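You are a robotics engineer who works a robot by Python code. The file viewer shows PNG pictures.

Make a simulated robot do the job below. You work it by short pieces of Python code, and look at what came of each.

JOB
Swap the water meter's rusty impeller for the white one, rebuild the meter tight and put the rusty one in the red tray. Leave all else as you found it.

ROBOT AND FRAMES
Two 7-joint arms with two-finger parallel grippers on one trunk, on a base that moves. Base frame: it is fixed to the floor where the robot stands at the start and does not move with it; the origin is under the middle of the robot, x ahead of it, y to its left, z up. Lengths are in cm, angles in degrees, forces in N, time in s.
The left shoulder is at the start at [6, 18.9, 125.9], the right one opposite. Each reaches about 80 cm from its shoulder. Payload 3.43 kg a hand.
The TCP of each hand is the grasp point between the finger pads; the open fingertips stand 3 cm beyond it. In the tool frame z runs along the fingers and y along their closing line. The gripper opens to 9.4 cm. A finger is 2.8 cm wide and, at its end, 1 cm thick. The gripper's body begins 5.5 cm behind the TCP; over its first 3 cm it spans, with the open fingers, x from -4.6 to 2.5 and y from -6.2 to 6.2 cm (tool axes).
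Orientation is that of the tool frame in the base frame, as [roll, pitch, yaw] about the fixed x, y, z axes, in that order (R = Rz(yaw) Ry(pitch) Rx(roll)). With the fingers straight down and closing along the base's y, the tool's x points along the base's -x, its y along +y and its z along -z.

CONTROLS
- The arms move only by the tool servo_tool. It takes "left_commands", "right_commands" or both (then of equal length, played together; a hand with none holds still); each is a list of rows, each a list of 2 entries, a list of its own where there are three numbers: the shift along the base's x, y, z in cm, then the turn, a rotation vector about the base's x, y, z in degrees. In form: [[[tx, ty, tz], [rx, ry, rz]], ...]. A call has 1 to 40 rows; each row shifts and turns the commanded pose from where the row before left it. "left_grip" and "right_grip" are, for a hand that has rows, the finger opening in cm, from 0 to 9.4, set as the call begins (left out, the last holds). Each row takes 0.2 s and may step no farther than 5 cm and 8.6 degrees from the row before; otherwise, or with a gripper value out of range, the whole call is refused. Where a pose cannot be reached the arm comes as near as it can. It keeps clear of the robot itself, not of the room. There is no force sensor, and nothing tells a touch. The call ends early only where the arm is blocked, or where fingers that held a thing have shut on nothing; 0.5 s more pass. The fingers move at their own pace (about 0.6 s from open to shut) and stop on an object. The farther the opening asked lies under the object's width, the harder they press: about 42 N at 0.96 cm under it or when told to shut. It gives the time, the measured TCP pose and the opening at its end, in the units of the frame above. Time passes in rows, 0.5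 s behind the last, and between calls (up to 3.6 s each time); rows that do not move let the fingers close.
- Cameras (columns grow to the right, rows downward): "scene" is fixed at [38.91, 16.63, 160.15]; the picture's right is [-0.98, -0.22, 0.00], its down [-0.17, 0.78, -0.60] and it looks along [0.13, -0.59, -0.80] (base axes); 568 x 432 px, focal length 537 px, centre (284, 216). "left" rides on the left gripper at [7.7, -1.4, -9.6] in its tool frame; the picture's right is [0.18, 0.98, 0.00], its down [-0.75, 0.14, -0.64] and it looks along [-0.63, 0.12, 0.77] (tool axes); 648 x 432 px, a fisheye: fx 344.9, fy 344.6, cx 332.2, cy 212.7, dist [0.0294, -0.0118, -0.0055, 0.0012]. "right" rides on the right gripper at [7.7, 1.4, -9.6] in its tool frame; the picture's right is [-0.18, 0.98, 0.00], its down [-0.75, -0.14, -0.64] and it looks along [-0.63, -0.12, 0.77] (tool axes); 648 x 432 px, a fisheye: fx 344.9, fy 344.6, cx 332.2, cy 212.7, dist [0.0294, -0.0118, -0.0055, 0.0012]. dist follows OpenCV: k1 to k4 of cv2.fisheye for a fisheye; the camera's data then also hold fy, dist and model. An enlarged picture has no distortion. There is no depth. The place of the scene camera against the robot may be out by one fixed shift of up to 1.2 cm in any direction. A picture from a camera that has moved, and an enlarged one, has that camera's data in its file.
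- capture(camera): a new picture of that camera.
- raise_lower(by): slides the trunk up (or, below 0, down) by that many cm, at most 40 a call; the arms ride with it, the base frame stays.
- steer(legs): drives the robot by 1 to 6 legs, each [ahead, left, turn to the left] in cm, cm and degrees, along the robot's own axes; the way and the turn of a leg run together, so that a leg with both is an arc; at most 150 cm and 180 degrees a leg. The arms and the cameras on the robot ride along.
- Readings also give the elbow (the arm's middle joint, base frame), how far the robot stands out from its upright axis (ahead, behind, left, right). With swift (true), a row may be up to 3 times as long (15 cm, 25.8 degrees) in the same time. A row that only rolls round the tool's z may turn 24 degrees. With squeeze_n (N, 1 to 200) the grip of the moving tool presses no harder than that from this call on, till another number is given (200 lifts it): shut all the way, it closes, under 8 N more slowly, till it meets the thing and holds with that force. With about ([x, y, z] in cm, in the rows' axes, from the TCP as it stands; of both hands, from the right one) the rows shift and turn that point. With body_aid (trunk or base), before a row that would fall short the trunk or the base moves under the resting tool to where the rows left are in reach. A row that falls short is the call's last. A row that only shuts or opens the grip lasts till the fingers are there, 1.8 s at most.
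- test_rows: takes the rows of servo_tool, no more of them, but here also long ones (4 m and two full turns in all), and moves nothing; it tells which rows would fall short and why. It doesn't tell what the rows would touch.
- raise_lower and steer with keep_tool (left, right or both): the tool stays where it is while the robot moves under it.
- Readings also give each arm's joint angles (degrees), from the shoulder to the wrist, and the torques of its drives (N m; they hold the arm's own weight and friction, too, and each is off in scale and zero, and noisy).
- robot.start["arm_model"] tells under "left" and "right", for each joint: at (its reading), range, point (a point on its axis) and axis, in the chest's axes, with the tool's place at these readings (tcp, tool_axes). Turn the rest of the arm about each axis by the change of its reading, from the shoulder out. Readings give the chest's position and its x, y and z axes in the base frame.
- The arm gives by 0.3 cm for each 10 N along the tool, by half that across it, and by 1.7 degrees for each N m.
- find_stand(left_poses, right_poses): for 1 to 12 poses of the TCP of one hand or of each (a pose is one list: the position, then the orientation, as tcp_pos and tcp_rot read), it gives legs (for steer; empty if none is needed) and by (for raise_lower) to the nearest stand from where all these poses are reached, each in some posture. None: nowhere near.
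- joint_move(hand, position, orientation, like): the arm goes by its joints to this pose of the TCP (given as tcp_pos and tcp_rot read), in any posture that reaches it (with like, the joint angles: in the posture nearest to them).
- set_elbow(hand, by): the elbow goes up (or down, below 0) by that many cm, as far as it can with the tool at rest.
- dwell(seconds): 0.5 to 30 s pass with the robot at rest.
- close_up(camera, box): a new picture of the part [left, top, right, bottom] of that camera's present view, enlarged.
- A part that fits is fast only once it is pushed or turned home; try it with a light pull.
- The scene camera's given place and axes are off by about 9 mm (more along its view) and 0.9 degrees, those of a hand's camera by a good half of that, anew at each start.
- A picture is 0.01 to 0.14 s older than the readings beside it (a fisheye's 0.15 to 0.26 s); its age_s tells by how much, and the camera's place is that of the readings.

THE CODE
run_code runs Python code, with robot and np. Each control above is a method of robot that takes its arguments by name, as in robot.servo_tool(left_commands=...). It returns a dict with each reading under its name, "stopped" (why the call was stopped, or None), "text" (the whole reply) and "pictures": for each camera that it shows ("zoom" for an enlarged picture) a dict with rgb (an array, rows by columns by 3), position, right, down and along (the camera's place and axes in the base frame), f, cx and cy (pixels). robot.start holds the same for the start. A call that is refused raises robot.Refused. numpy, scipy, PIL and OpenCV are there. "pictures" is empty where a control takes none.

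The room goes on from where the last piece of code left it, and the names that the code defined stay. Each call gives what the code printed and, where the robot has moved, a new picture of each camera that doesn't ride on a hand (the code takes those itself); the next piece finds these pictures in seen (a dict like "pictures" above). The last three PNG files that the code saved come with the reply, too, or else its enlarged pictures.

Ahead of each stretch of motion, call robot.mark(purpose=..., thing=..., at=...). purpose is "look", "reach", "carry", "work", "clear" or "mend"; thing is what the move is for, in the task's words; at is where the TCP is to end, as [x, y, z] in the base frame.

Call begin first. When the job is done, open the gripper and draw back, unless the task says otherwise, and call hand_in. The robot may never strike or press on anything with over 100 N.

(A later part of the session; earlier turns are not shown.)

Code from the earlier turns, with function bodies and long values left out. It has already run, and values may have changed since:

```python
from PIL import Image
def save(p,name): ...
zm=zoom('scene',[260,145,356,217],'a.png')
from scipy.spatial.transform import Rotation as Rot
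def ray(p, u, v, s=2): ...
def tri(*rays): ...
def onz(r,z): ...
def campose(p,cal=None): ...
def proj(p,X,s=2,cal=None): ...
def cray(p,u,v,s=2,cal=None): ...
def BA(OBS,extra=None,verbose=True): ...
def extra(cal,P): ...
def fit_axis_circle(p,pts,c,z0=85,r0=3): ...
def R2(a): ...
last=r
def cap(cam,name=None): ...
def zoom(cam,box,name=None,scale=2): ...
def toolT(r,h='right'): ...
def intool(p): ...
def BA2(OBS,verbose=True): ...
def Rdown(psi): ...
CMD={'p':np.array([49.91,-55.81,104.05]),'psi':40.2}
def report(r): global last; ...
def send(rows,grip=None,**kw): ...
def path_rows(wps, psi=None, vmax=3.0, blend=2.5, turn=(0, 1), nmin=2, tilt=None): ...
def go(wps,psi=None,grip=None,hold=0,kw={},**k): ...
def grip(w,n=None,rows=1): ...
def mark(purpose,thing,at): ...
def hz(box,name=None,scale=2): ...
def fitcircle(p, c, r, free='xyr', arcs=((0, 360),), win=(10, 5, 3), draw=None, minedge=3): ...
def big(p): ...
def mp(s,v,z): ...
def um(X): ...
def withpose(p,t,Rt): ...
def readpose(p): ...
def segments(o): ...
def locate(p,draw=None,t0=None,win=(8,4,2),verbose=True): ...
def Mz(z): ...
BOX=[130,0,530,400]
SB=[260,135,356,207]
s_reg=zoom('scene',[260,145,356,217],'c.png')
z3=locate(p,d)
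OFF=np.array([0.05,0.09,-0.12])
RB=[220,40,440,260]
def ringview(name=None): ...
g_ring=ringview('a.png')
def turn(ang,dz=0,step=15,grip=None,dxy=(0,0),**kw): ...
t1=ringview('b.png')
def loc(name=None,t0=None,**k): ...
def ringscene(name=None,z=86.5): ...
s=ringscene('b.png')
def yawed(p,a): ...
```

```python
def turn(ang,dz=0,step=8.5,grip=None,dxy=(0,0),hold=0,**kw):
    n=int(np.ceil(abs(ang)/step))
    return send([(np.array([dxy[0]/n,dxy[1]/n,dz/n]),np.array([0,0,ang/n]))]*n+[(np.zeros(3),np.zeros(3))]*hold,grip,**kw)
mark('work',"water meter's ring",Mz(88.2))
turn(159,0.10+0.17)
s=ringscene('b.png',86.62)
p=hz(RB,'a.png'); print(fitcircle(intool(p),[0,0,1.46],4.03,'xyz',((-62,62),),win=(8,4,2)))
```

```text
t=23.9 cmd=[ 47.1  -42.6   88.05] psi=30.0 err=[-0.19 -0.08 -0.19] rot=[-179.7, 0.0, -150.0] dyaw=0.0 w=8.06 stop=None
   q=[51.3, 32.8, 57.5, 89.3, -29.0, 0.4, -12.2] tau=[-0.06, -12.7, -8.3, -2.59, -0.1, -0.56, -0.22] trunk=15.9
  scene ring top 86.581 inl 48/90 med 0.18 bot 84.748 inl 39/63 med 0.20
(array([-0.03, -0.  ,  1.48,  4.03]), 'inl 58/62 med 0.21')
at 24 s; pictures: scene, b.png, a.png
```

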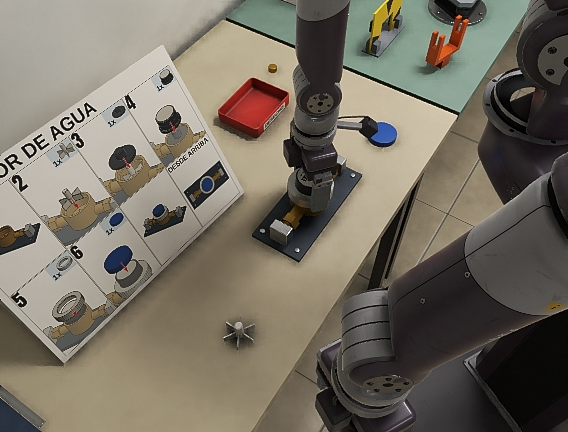

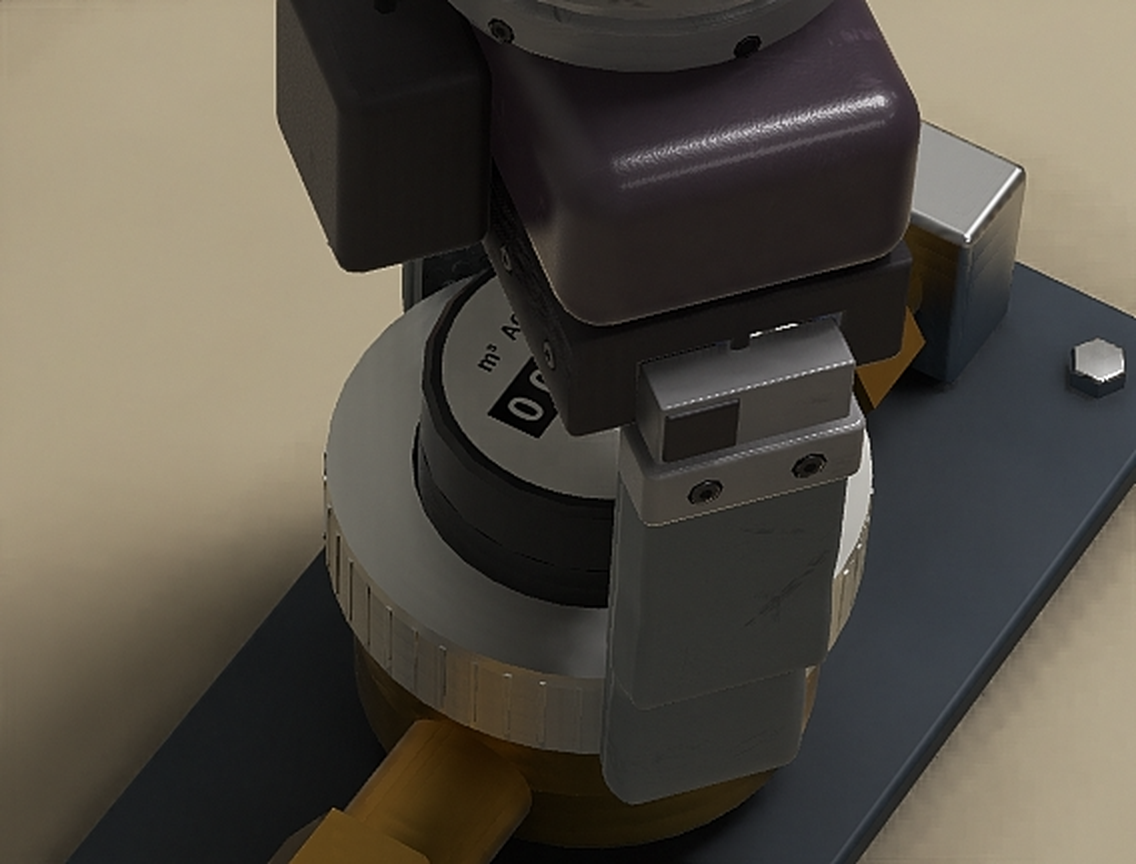

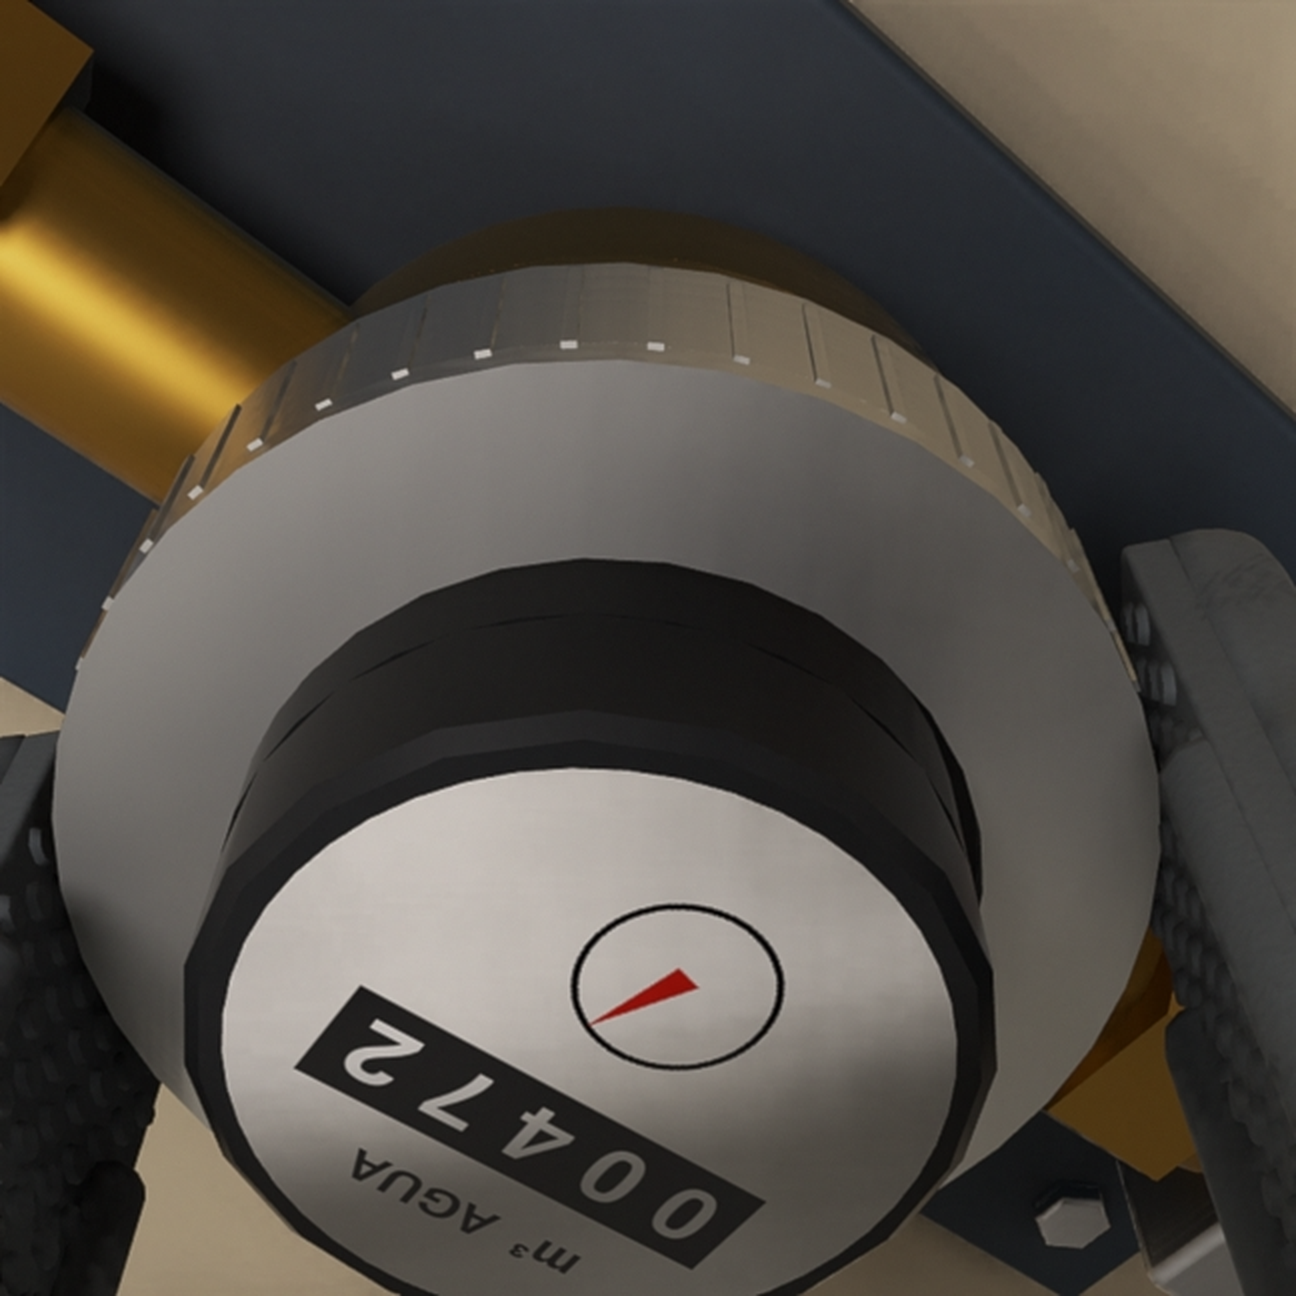

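```python
print(robot.test_rows(right_commands=[[[0,0,0.004],[0,0,8.2]]]*22)['text'])
turn(180,0.075)
s=ringscene('b.png',86.7)
p=hz(RB,'a.png'); print(fitcircle(intool(p),[0,0,1.46],4.03,'xyz',((-62,62),),win=(8,4,2)))
```

```text
every row is in reach
t=28.7 cmd=[ 47.1  -42.6   88.12] psi=210.0 err=[-0.07 -0.1  -0.17] rot=[-179.8, -0.2, 30.0] dyaw=-0.0 w=8.06 stop=None
   q=[51.5, 33.4, 56.2, 90.2, -117.9, -0.2, -103.4] tau=[-0.64, -13.29, -9.93, -2.85, -0.11, -0.38, -0.25] trunk=16.0
  scene ring top 86.653 inl 47/90 med 0.21 bot 84.824 inl 36/63 med 0.19
(array([-0.03, -0.  ,  1.47,  4.03]), 'inl 46/62 med 0.22')
at 29 s; pictures: scene, b.png, a.png
```

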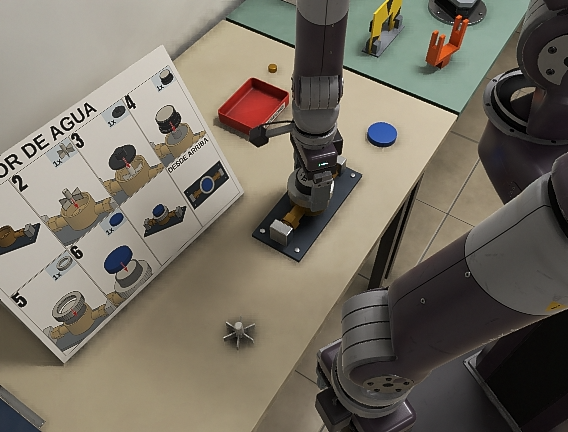

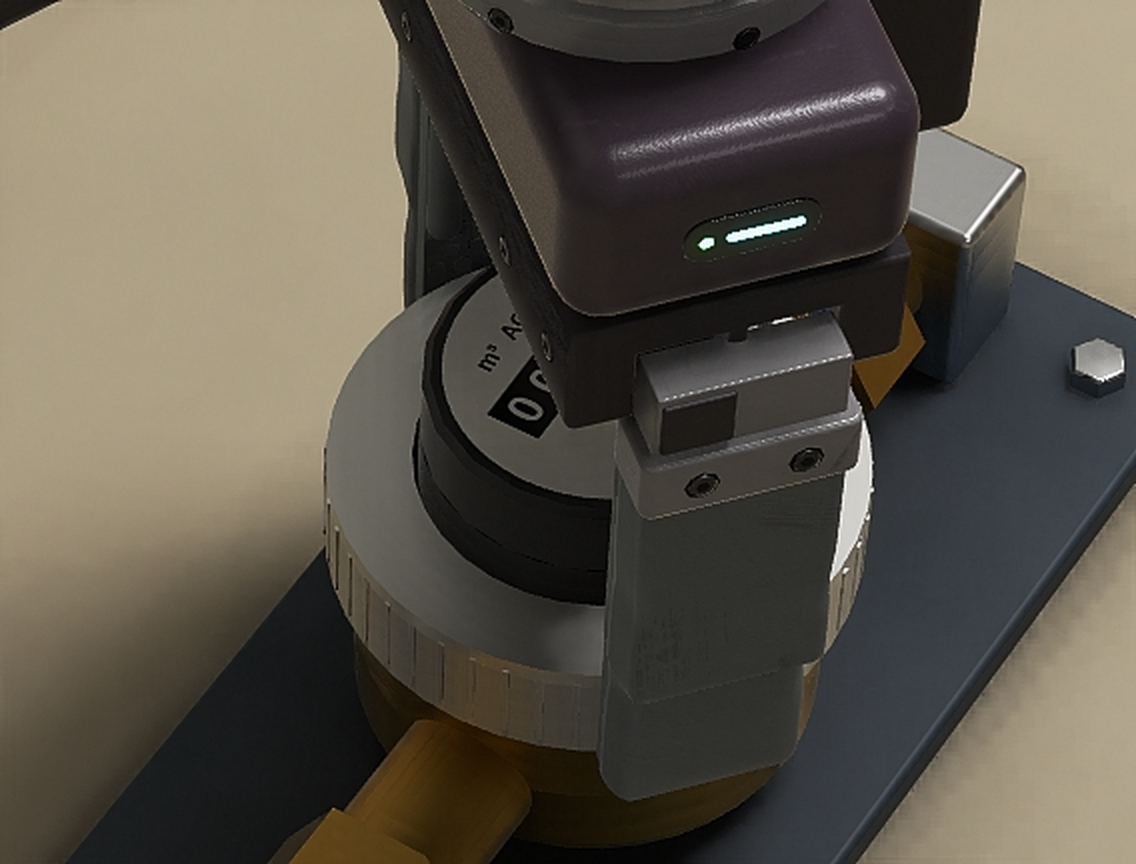

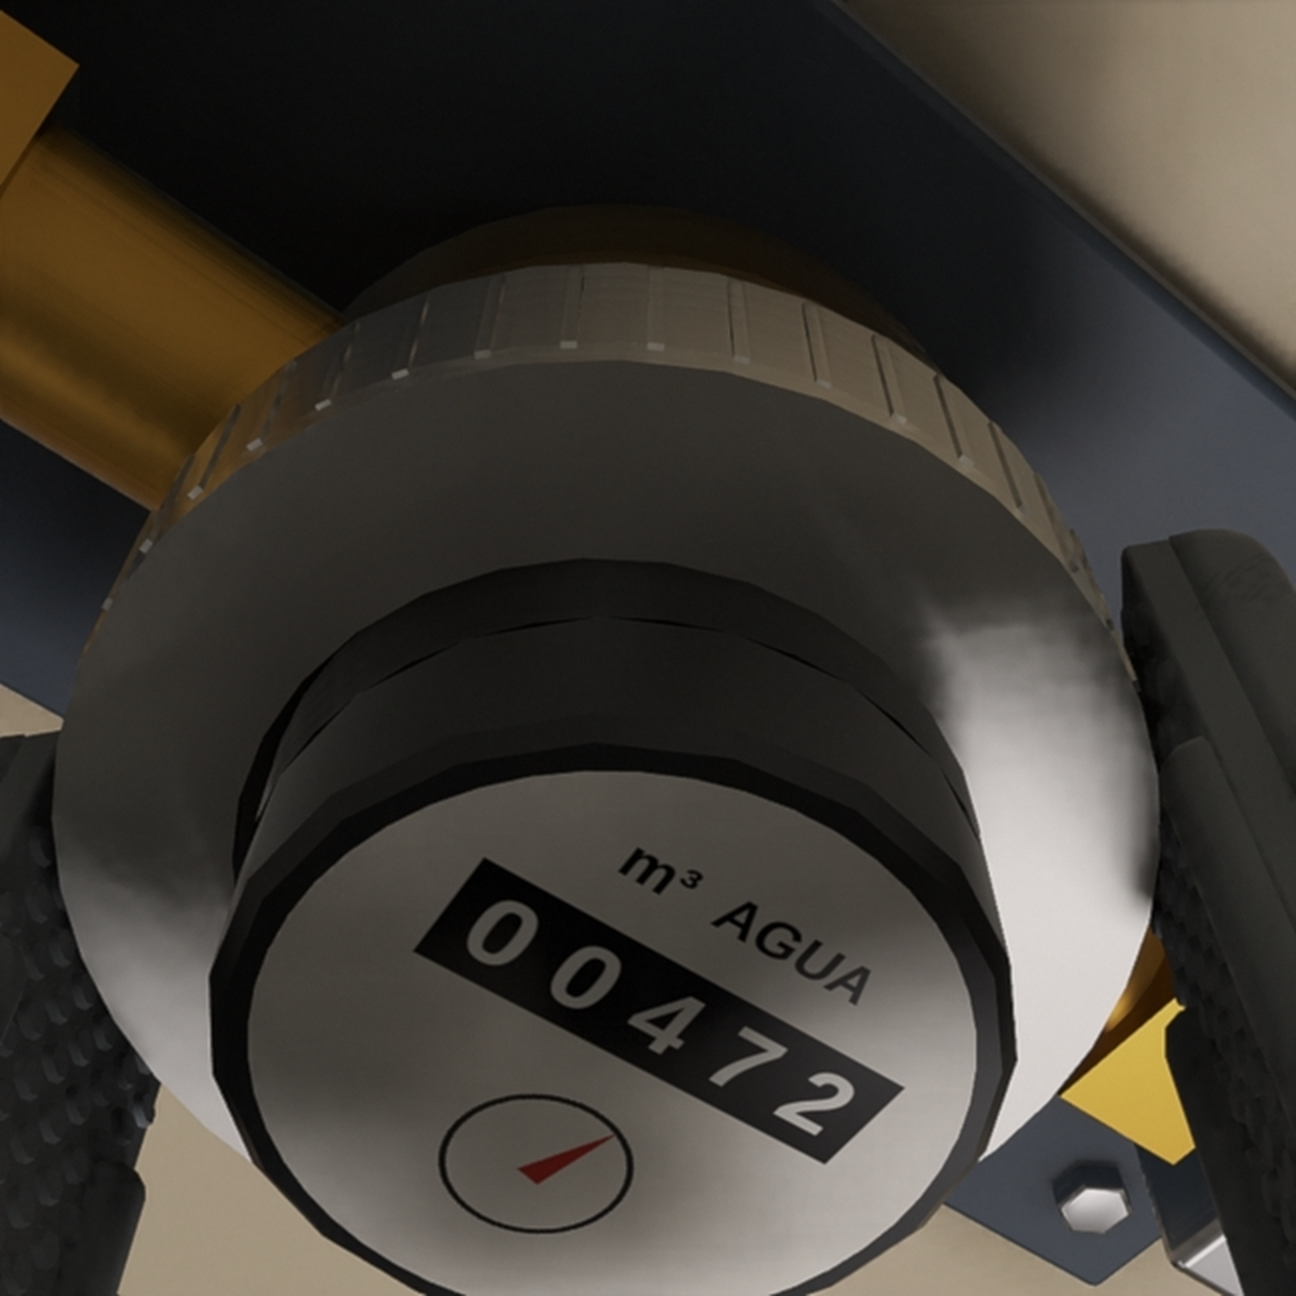

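```python
for n in (10,11,12,13): print(n,robot.test_rows(right_commands=[[[0,0,0.004],[0,0,8.2]]]*n)['text'])
turn(82,0.035)
s=ringscene('b.png',86.72)
```

```text
10 every row is in reach
11 every row is in reach
12 every row is in reach
13 every row is in reach
t=31.0 cmd=[ 47.1  -42.6   88.16] psi=292.0 err=[-0.07 -0.09 -0.17] rot=[-179.9, 0.0, 112.2] dyaw=0.2 w=8.06 stop=None
   q=[51.3, 34.4, 54.6, 91.2, -158.5, 0.1, -144.9] tau=[-0.96, -12.85, -9.71, -3.9, -0.14, 0.56, -0.18] trunk=16.0
  scene ring top 86.684 inl 75/90 med 0.19 bot 84.853 inl 63/63 med 0.18
at 31 s; pictures: scene, b.png
```

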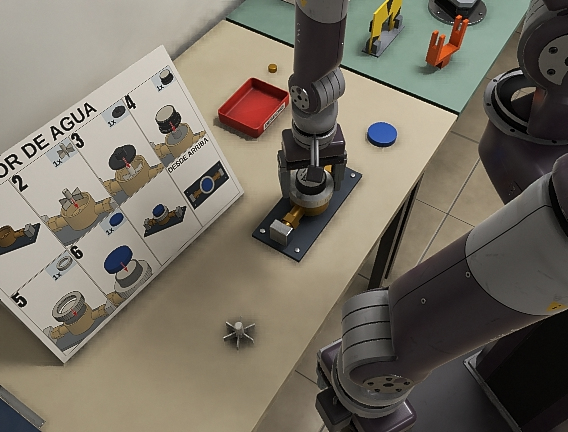

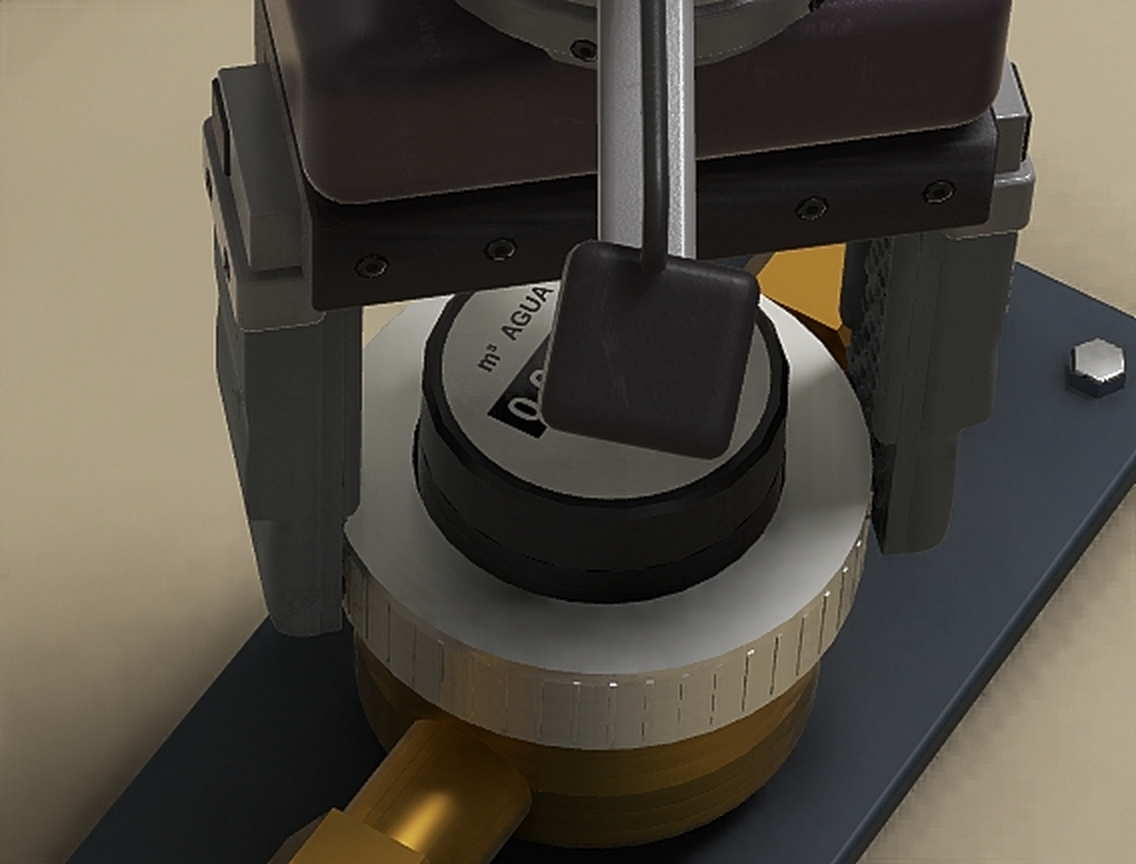

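```python
Z3=np.zeros(3)
send([(np.array([0,0,-0.2]),Z3),(Z3,Z3)]+[(Z3,np.array([0,0,-23.5]))]*18,9.4)
grip(0,200)
RINGOFF=462-CMD['psi']   # ring's angle from tight = psi + RINGOFF
g2=hz(RB); print(fitcircle(intool(g2),[0,0,1.46],4.03,'xyz',((-62,62),),win=(8,4,2)))
s=ringscene(None,86.69)
turn(102,0.043+0.2); print('ring angle',CMD['psi']+RINGOFF,'expected z',86.49+0.15*(CMD['psi']+RINGOFF)/360)
s=ringscene('b.png',86.78)
```

```text
t=35.4 cmd=[ 47.1  -42.6   87.96] psi=-131.0 err=[-0.12 -0.17 -0.1 ] rot=[-179.9, 0.0, 48.4] dyaw=-0.6 w=9.41 stop=None
   q=[51.5, 34.1, 55.7, 90.2, 55.1, 0.0, 65.1] tau=[-1.13, -10.58, -6.75, -0.65, -0.1, -0.34, -0.18] trunk=16.0
t=36.3 cmd=[ 47.1  -42.6   87.96] psi=-131.0 err=[-0.12 -0.02 -0.17] rot=[-179.7, 0.3, 48.8] dyaw=-0.2 w=8.02 stop=None
   q=[51.4, 34.4, 55.2, 90.6, 55.0, 0.0, 65.0] tau=[-0.34, -12.72, -8.91, -2.64, -0.09, -0.4, -0.18] trunk=16.0
(array([ 0.01, -0.01,  1.38,  4.03]), 'inl 28/62 med 0.62')
  scene ring top 86.692 inl 52/90 med 0.20 bot 84.857 inl 45/63 med 0.19
t=39.3 cmd=[ 47.1 -42.6  88.2] psi=-29.0 err=[-0.14 -0.01 -0.37] rot=[-179.8, 0.2, 150.9] dyaw=-0.1 w=8.02 stop=None
   q=[51.2, 37.3, 50.0, 94.9, 5.7, -2.3, 12.4] tau=[-0.68, -15.03, -10.57, -2.58, 0.04, -0.95, -0.22] trunk=16.0
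ring angle 564.0 expected z 86.725
  scene ring top 86.723 inl 54/90 med 0.22 bot 84.894 inl 42/63 med 0.20
at 39 s; pictures: scene, b.png
```

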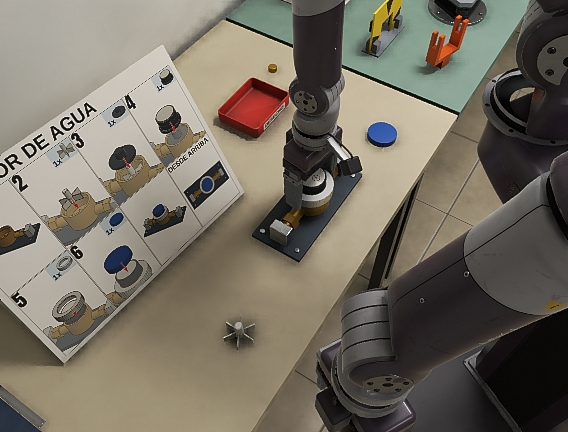

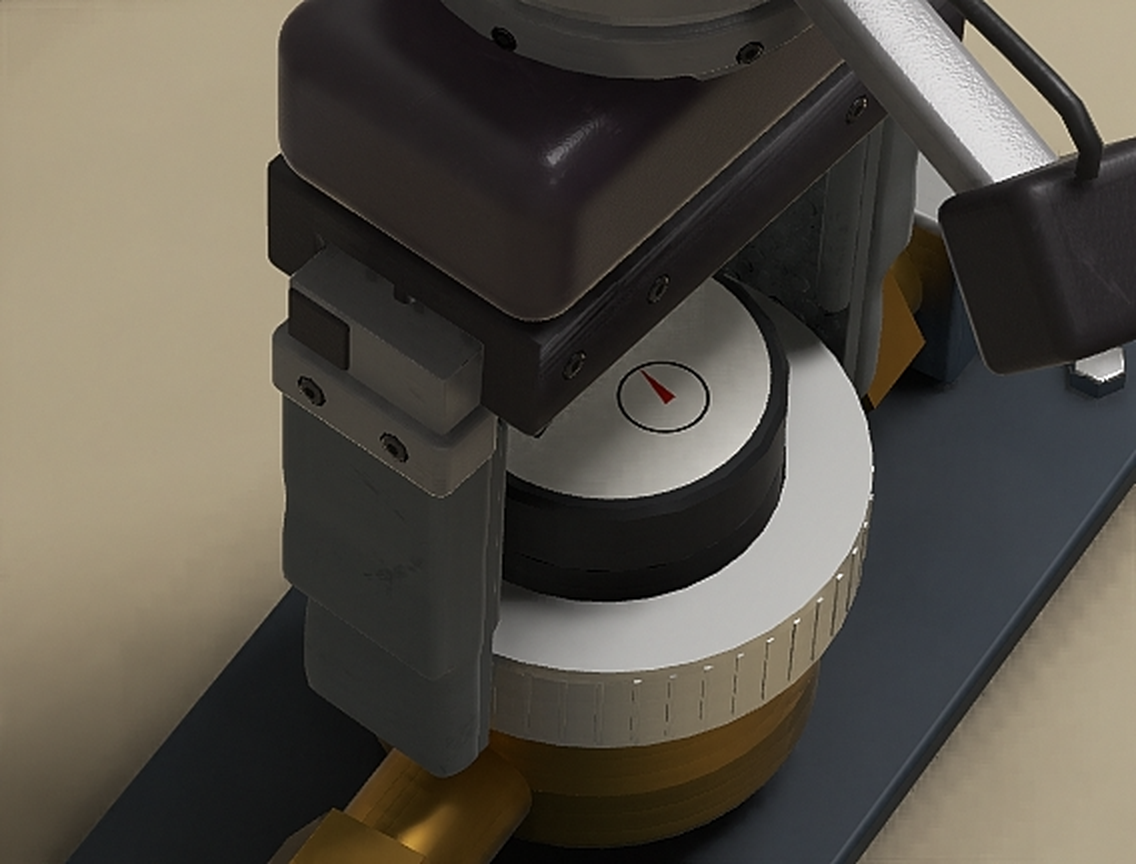

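```python
print(robot.test_rows(right_commands=[[[0,0,0.002],[0,0,8.2]]]*22)['text'])
turn(180,0.03); print('ring angle',CMD['psi']+RINGOFF,'expected z',86.49+0.15*(CMD['psi']+RINGOFF)/360)
s=ringscene('b.png',86.9)
```

```text
every row is in reach
t=44.0 cmd=[ 47.1  -42.6   88.23] psi=151.0 err=[-0.04 -0.06 -0.34] rot=[-180.0, 0.1, -29.1] dyaw=-0.1 w=8.02 stop=None
   q=[51.5, 33.8, 55.5, 90.8, -81.5, 0.0, -80.6] tau=[-0.91, -14.31, -10.3, -2.84, 0.01, 0.04, -0.16] trunk=16.0
ring angle 744.0000000000001 expected z 86.8
  scene ring top 86.8 inl 51/90 med 0.21 bot 84.969 inl 42/63 med 0.19
at 44 s; pictures: scene, b.png
```

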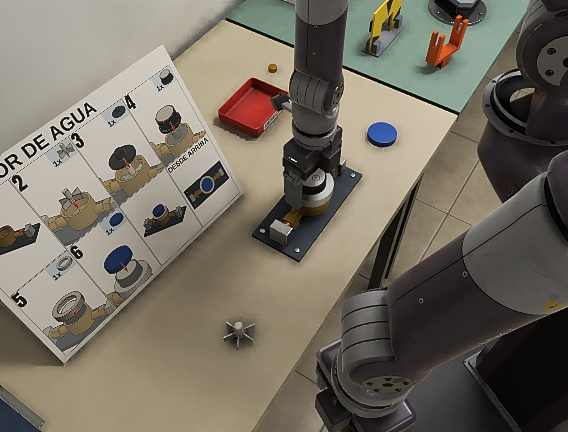

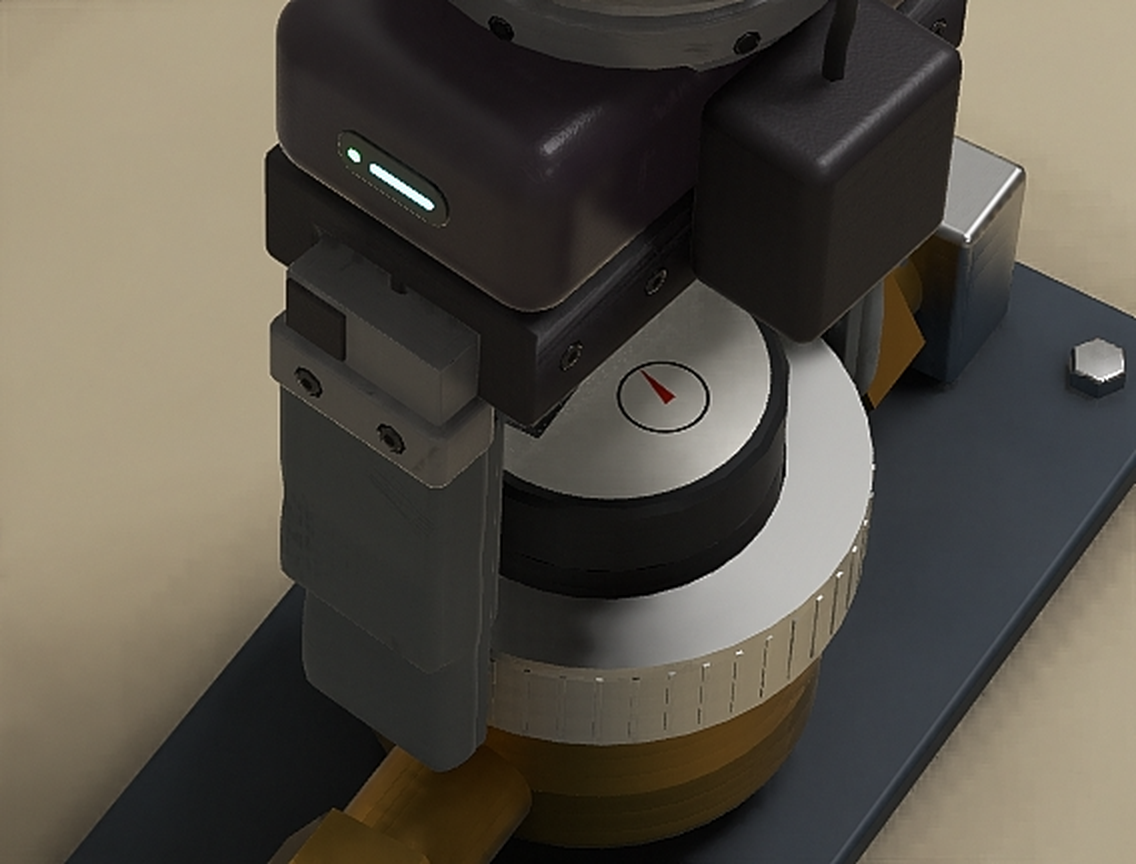

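```python
print(robot.test_rows(right_commands=[[[0,0,0.002],[0,0,8.1]]]*20)['text'])
turn(162,0.06); print('ring angle',CMD['psi']+RINGOFF,'expected z',86.49+0.15*(CMD['psi']+RINGOFF)/360)
s=ringscene('b.png',86.95)
```

```text
every row is in reach
t=48.3 cmd=[ 47.1  -42.6   88.29] psi=313.0 err=[-0.08 -0.15 -0.22] rot=[179.9, 0.2, 133.2] dyaw=0.2 w=8.02 stop=None
   q=[51.4, 33.3, 56.0, 90.7, -162.6, 0.3, -161.7] tau=[-0.5, -13.2, -9.66, -2.99, -0.09, 0.38, -0.21] trunk=16.0
ring angle 906.0 expected z 86.86749999999999
  scene ring top 86.868 inl 65/90 med 0.20 bot 85.038 inl 51/63 med 0.20
at 48 s; pictures: scene, b.png
```

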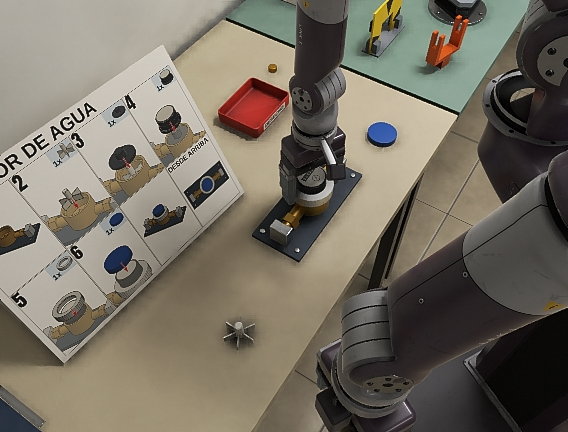

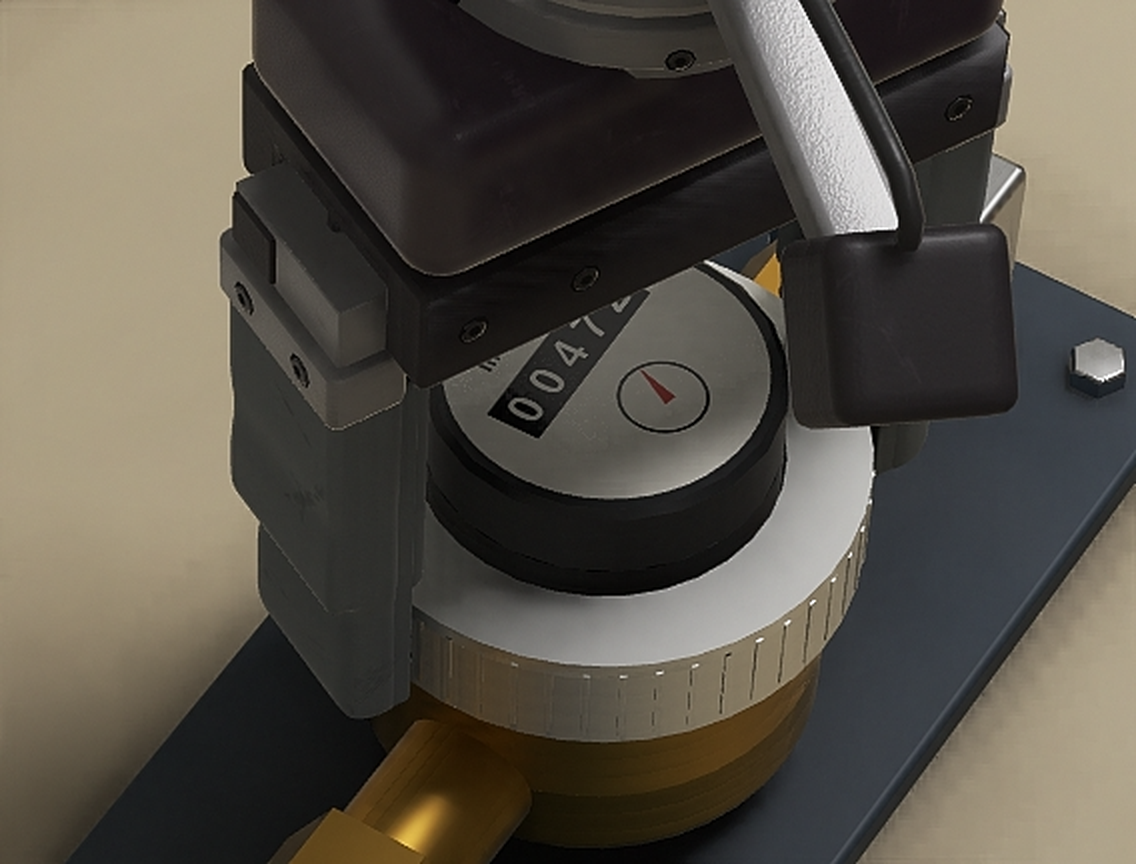

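```python
def roll(ang,dz=0,step=18,hold=0,dxy=(0,0)):
    sg=np.sign(ang); mid=ang-sg*16; n=int(np.ceil(abs(mid)/step))
    return send([(np.array([dxy[0],dxy[1],dz]),np.array([0,0,sg*8.]))]+[(Z3,np.array([0,0,mid/n]))]*n+[(Z3,np.array([0,0,sg*8.]))]+[(Z3,Z3)]*hold)
A=CMD['psi']+RINGOFF
send([(np.array([0,0,-0.2]),Z3),(Z3,Z3)]+[(Z3,np.array([0,0,-23.5]))]*23,9.4)
grip(0,200)
RINGOFF=A-CMD['psi']
g3=hz(RB); print(fitcircle(intool(g3),[0,0,1.3],4.03,'xyz',((-62,62),),win=(8,4,2)))
roll(200,0.26); print('ring angle',CMD['psi']+RINGOFF,'expected z',86.49+0.15*(CMD['psi']+RINGOFF)/360)
s=ringscene('b.png',87.05)
p=hz(RB,'a.png'); print(fitcircle(intool(p),[0,0,1.3],4.03,'xyz',((-62,62),),win=(8,4,2)))
```

```text
t=53.8 cmd=[ 47.1  -42.6   88.09] psi=-227.5 err=[-0.04 -0.14 -0.06] rot=[-179.9, 0.0, -48.2] dyaw=-0.7 w=9.39 stop=None
   q=[51.4, 33.1, 56.4, 90.3, 108.0, 0.1, 109.0] tau=[-1.09, -11.15, -6.4, -1.01, -0.01, -0.34, -0.12] trunk=16.0
t=54.7 cmd=[ 47.1  -42.6   88.09] psi=-227.5 err=[-0.05 -0.18 -0.05] rot=[180.0, -0.1, -47.7] dyaw=-0.2 w=8.03 stop=None
   q=[51.4, 33.4, 55.9, 90.6, 107.8, 0.0, 108.8] tau=[-1.12, -11.62, -6.68, -1.47, -0.09, 0.55, -0.23] trunk=16.2
(array([-0.05,  0.  ,  1.17,  4.03]), 'inl 54/62 med 0.18')
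t=57.6 cmd=[ 47.1  -42.6   88.35] psi=-27.5 err=[-0.08 -0.11 -0.25] rot=[-179.9, -0.3, 152.4] dyaw=-0.1 w=8.03 stop=None
   q=[51.4, 34.2, 54.0, 92.0, 7.8, 0.0, 8.6] tau=[-0.35, -12.58, -7.87, -1.9, -0.04, -0.79, -0.19] trunk=16.2
ring angle 1106.0 expected z 86.95083333333332
  scene ring top 87.11 inl 38/90 med 0.59 bot 85.266 inl 40/63 med 0.40
(array([-0.05,  0.  ,  1.16,  4.03]), 'inl 58/62 med 0.30')
at 58 s; pictures: scene, b.png, a.png
```

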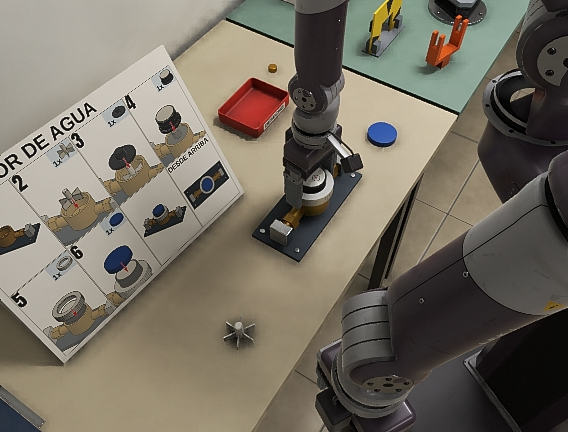

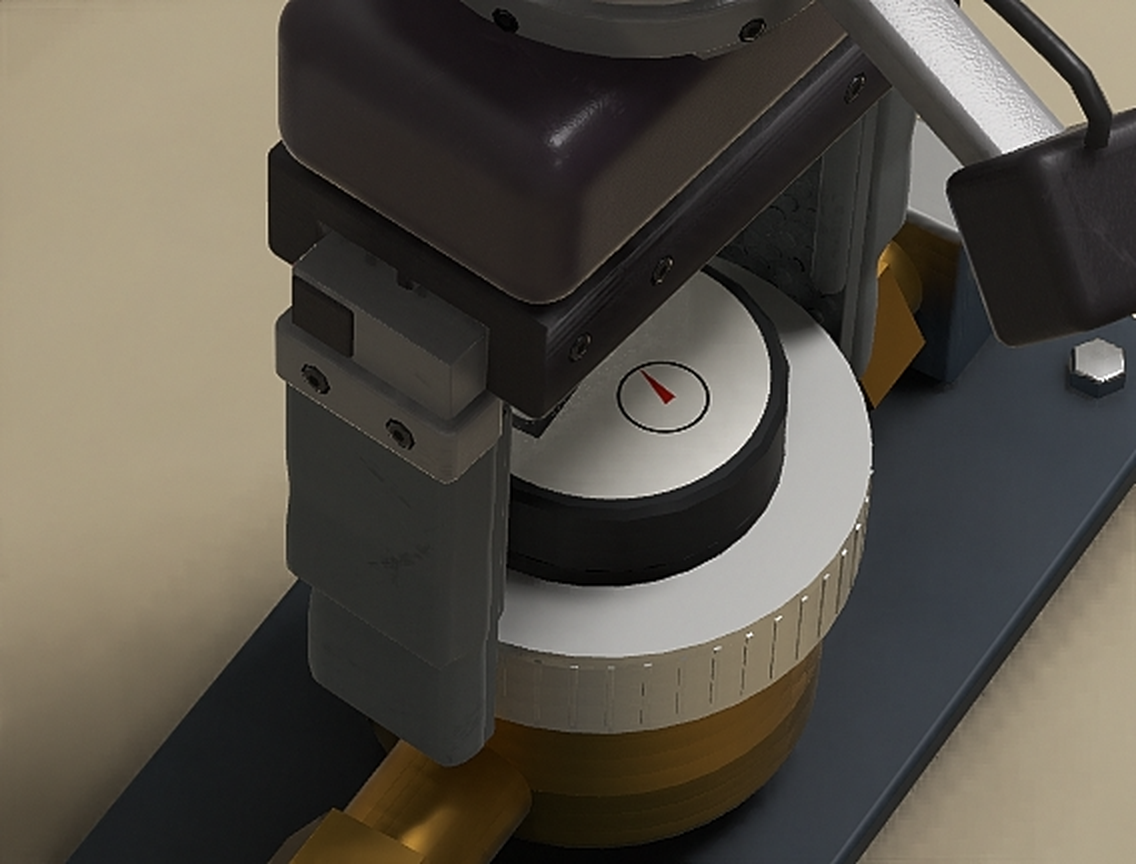

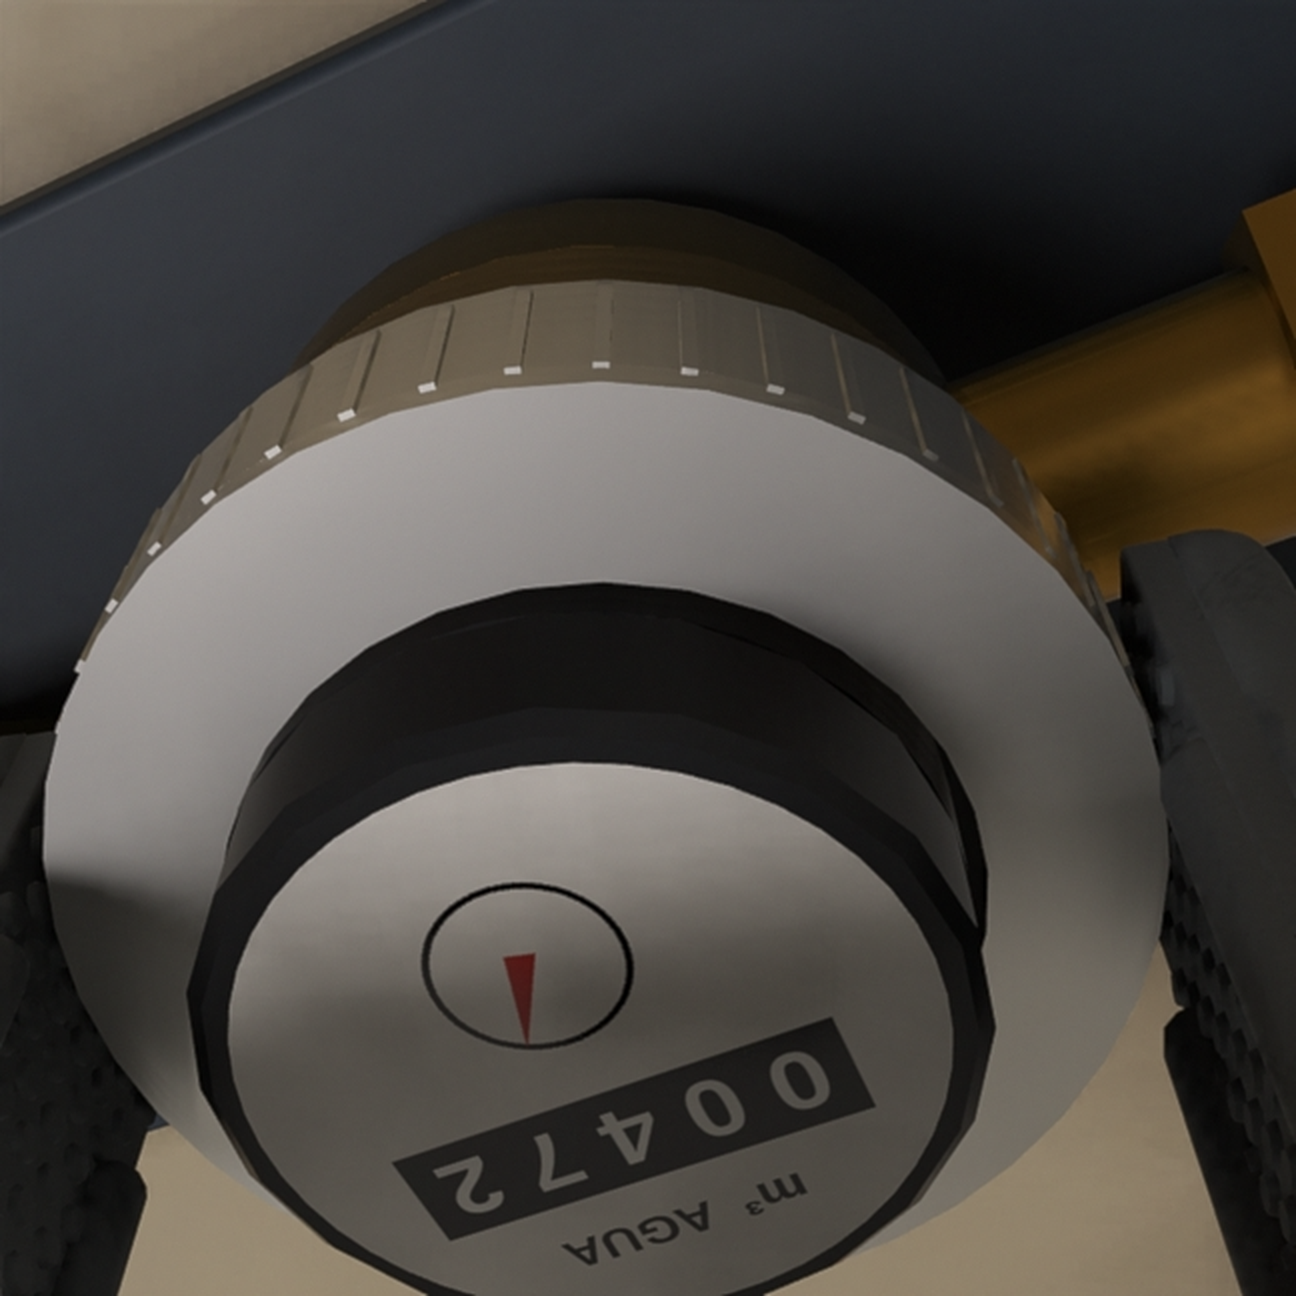

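```python
RINGP=np.array([47,-64,83.13])
mark('carry',"water meter's ring",RINGP)
go([CMD['p']+[0,0,4.8]],vmax=1.3)
q=loc('a.png'); u_ring=q
s=zoom('scene',SB,'b.png')
p=hz(RB); print(fitcircle(intool(p),[0,0,1.2],4.03,'xyz',((-62,62),),win=(8,4,2)))
print(fitcircle(s,Mz(q['tcp'][2]-2.99),4.04,'xz',((35,160),),win=(6,3,2)))
```

```text
t=59.1 cmd=[ 47.1  -42.6   93.15] psi=-27.5 err=[ 0.08 -0.03 -0.1 ] rot=[-180.0, 0.0, 152.8] dyaw=0.3 w=8.03 stop=None
   q=[51.2, 33.1, 39.4, 107.7, 6.5, -0.1, 9.9] tau=[-0.46, -10.92, -7.01, -1.28, -0.02, -0.13, -0.19] trunk=16.2
tcp [ 47.16 -42.62  92.84] tip-M [0.1  0.07] vs read [ 0.02 -0.09 -0.27  0.   -0.01 -0.01] rpy [-179.89   -0.03  152.65] inl 156/224 med 0.15
(array([-0.05,  0.  ,  1.16,  4.03]), 'inl 59/62 med 0.23')
(array([ 47.17, -42.69,  89.97,   4.04]), 'inl 39/63 med 0.10')
at 59 s; pictures: scene, a.png, b.png
```

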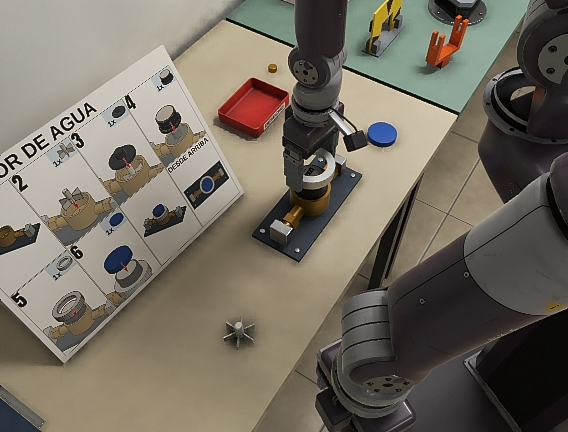

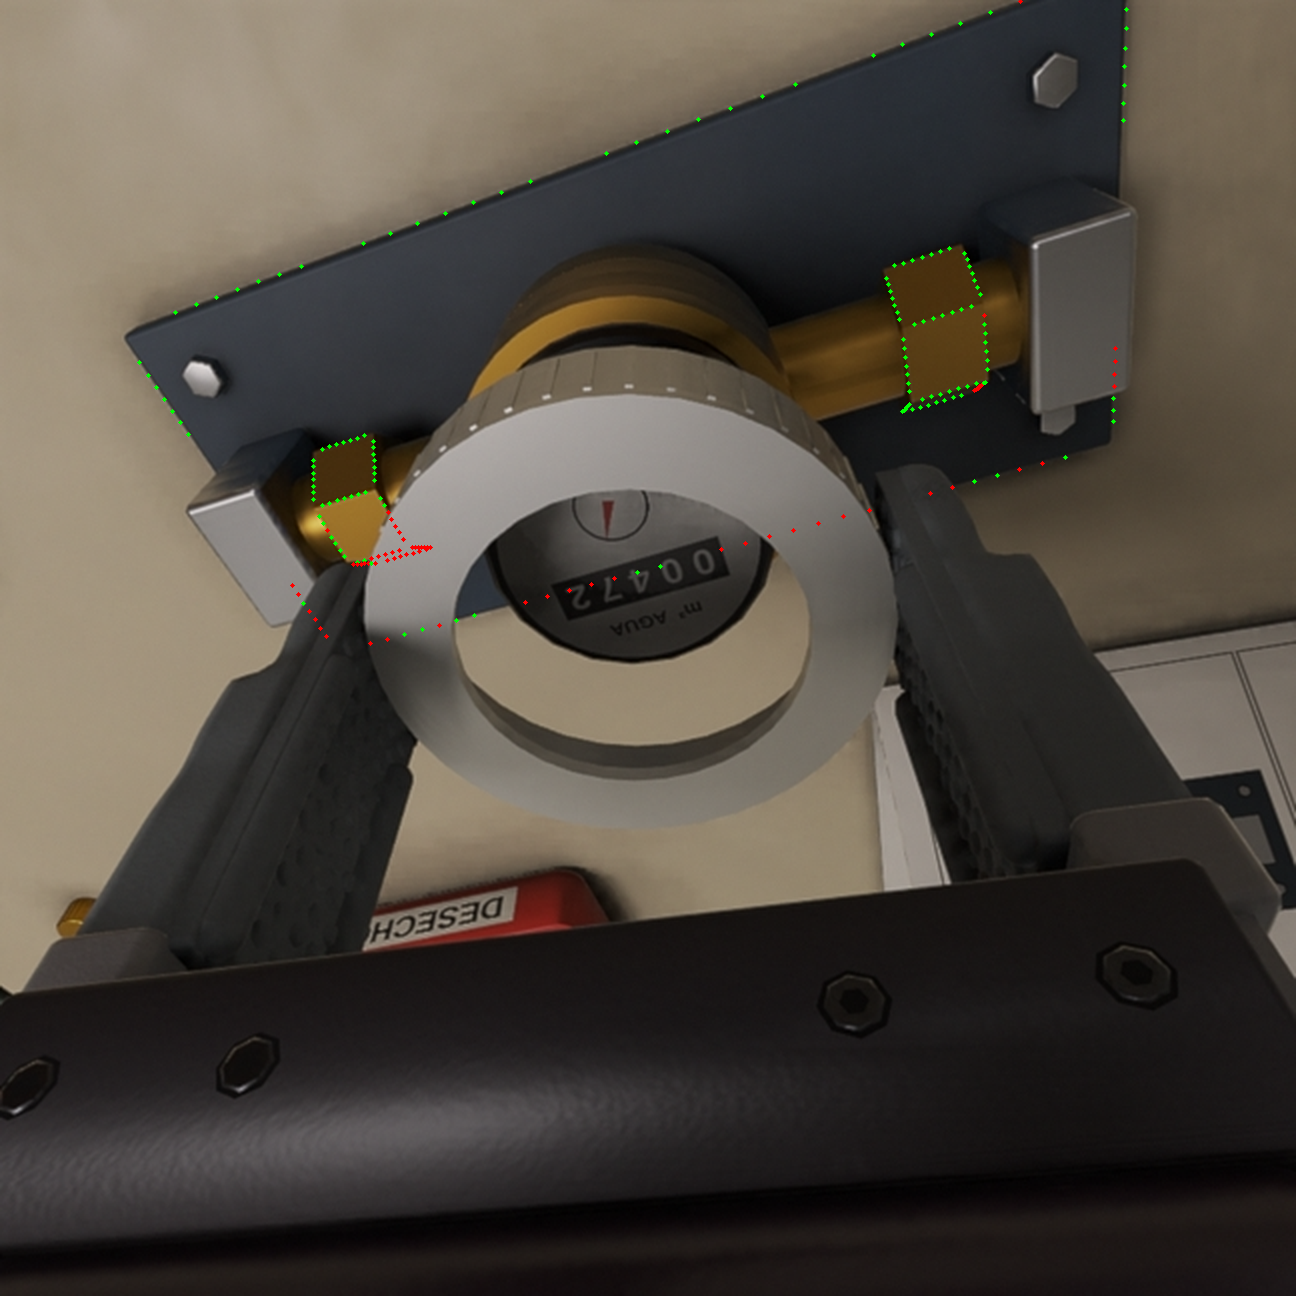

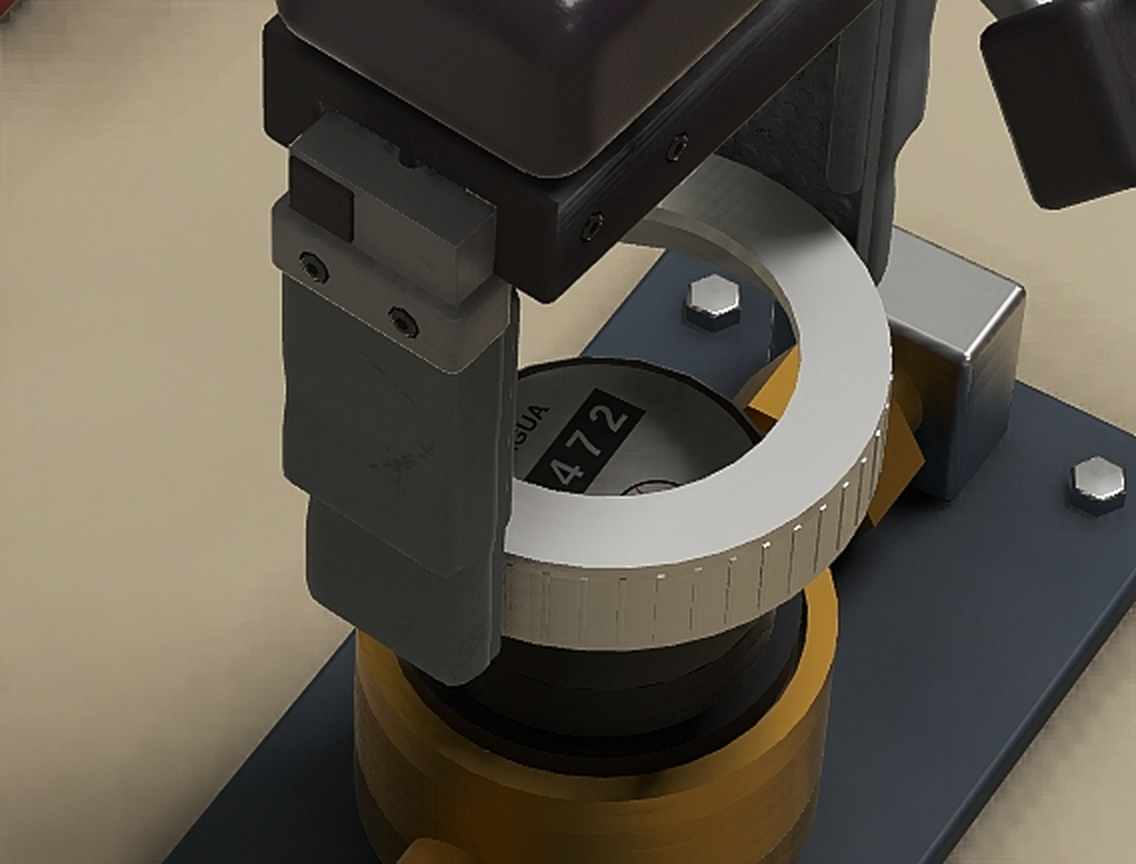

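```python
CMD['p']=np.array([47.15,-42.62,93.02])
rows=path_rows([[47,-64,93],RINGP],None,blend=6)
print(robot.test_rows(right_commands=[[t.tolist(),w.tolist()] for t,w in rows])['text'])
send(rows)
p=hz(BOX,'a.png'); print(readpose(p)[0])
s=zoom('scene',[278,85,374,157],'b.png')
print(fitcircle(s,[47,-64,80.1],4.04,'xyr',((80,165),),win=(8,4,2)),fitcircle(s,[47,-64,81.95],4.03,'xy',((80,250),),win=(8,4,2)))
s_reg2=zoom('scene',[260,145,356,217],'c.png')
```

```text
every row is in reach
t=62.0 cmd=[ 47.   -64.    83.13] psi=-27.5 err=[-0.21 -0.11 -0.15] rot=[179.9, 0.0, 152.7] dyaw=0.2 w=8.03 stop=None
   q=[84.7, 64.5, 24.2, 81.4, 0.3, 9.9, -17.4] tau=[-1.08, -15.5, -7.74, -2.13, -0.18, -0.17, -0.15] trunk=16.2
[ 46.85 -64.19  83.04]
(array([ 46.9 , -64.09,  80.1 ,   4.05]), 'inl 42/43 med 0.16') (array([ 46.9 , -64.06,  81.95,   4.03]), 'inl 76/85 med 0.17')
at 62 s; pictures: scene, a.png, b.png, c.png
```

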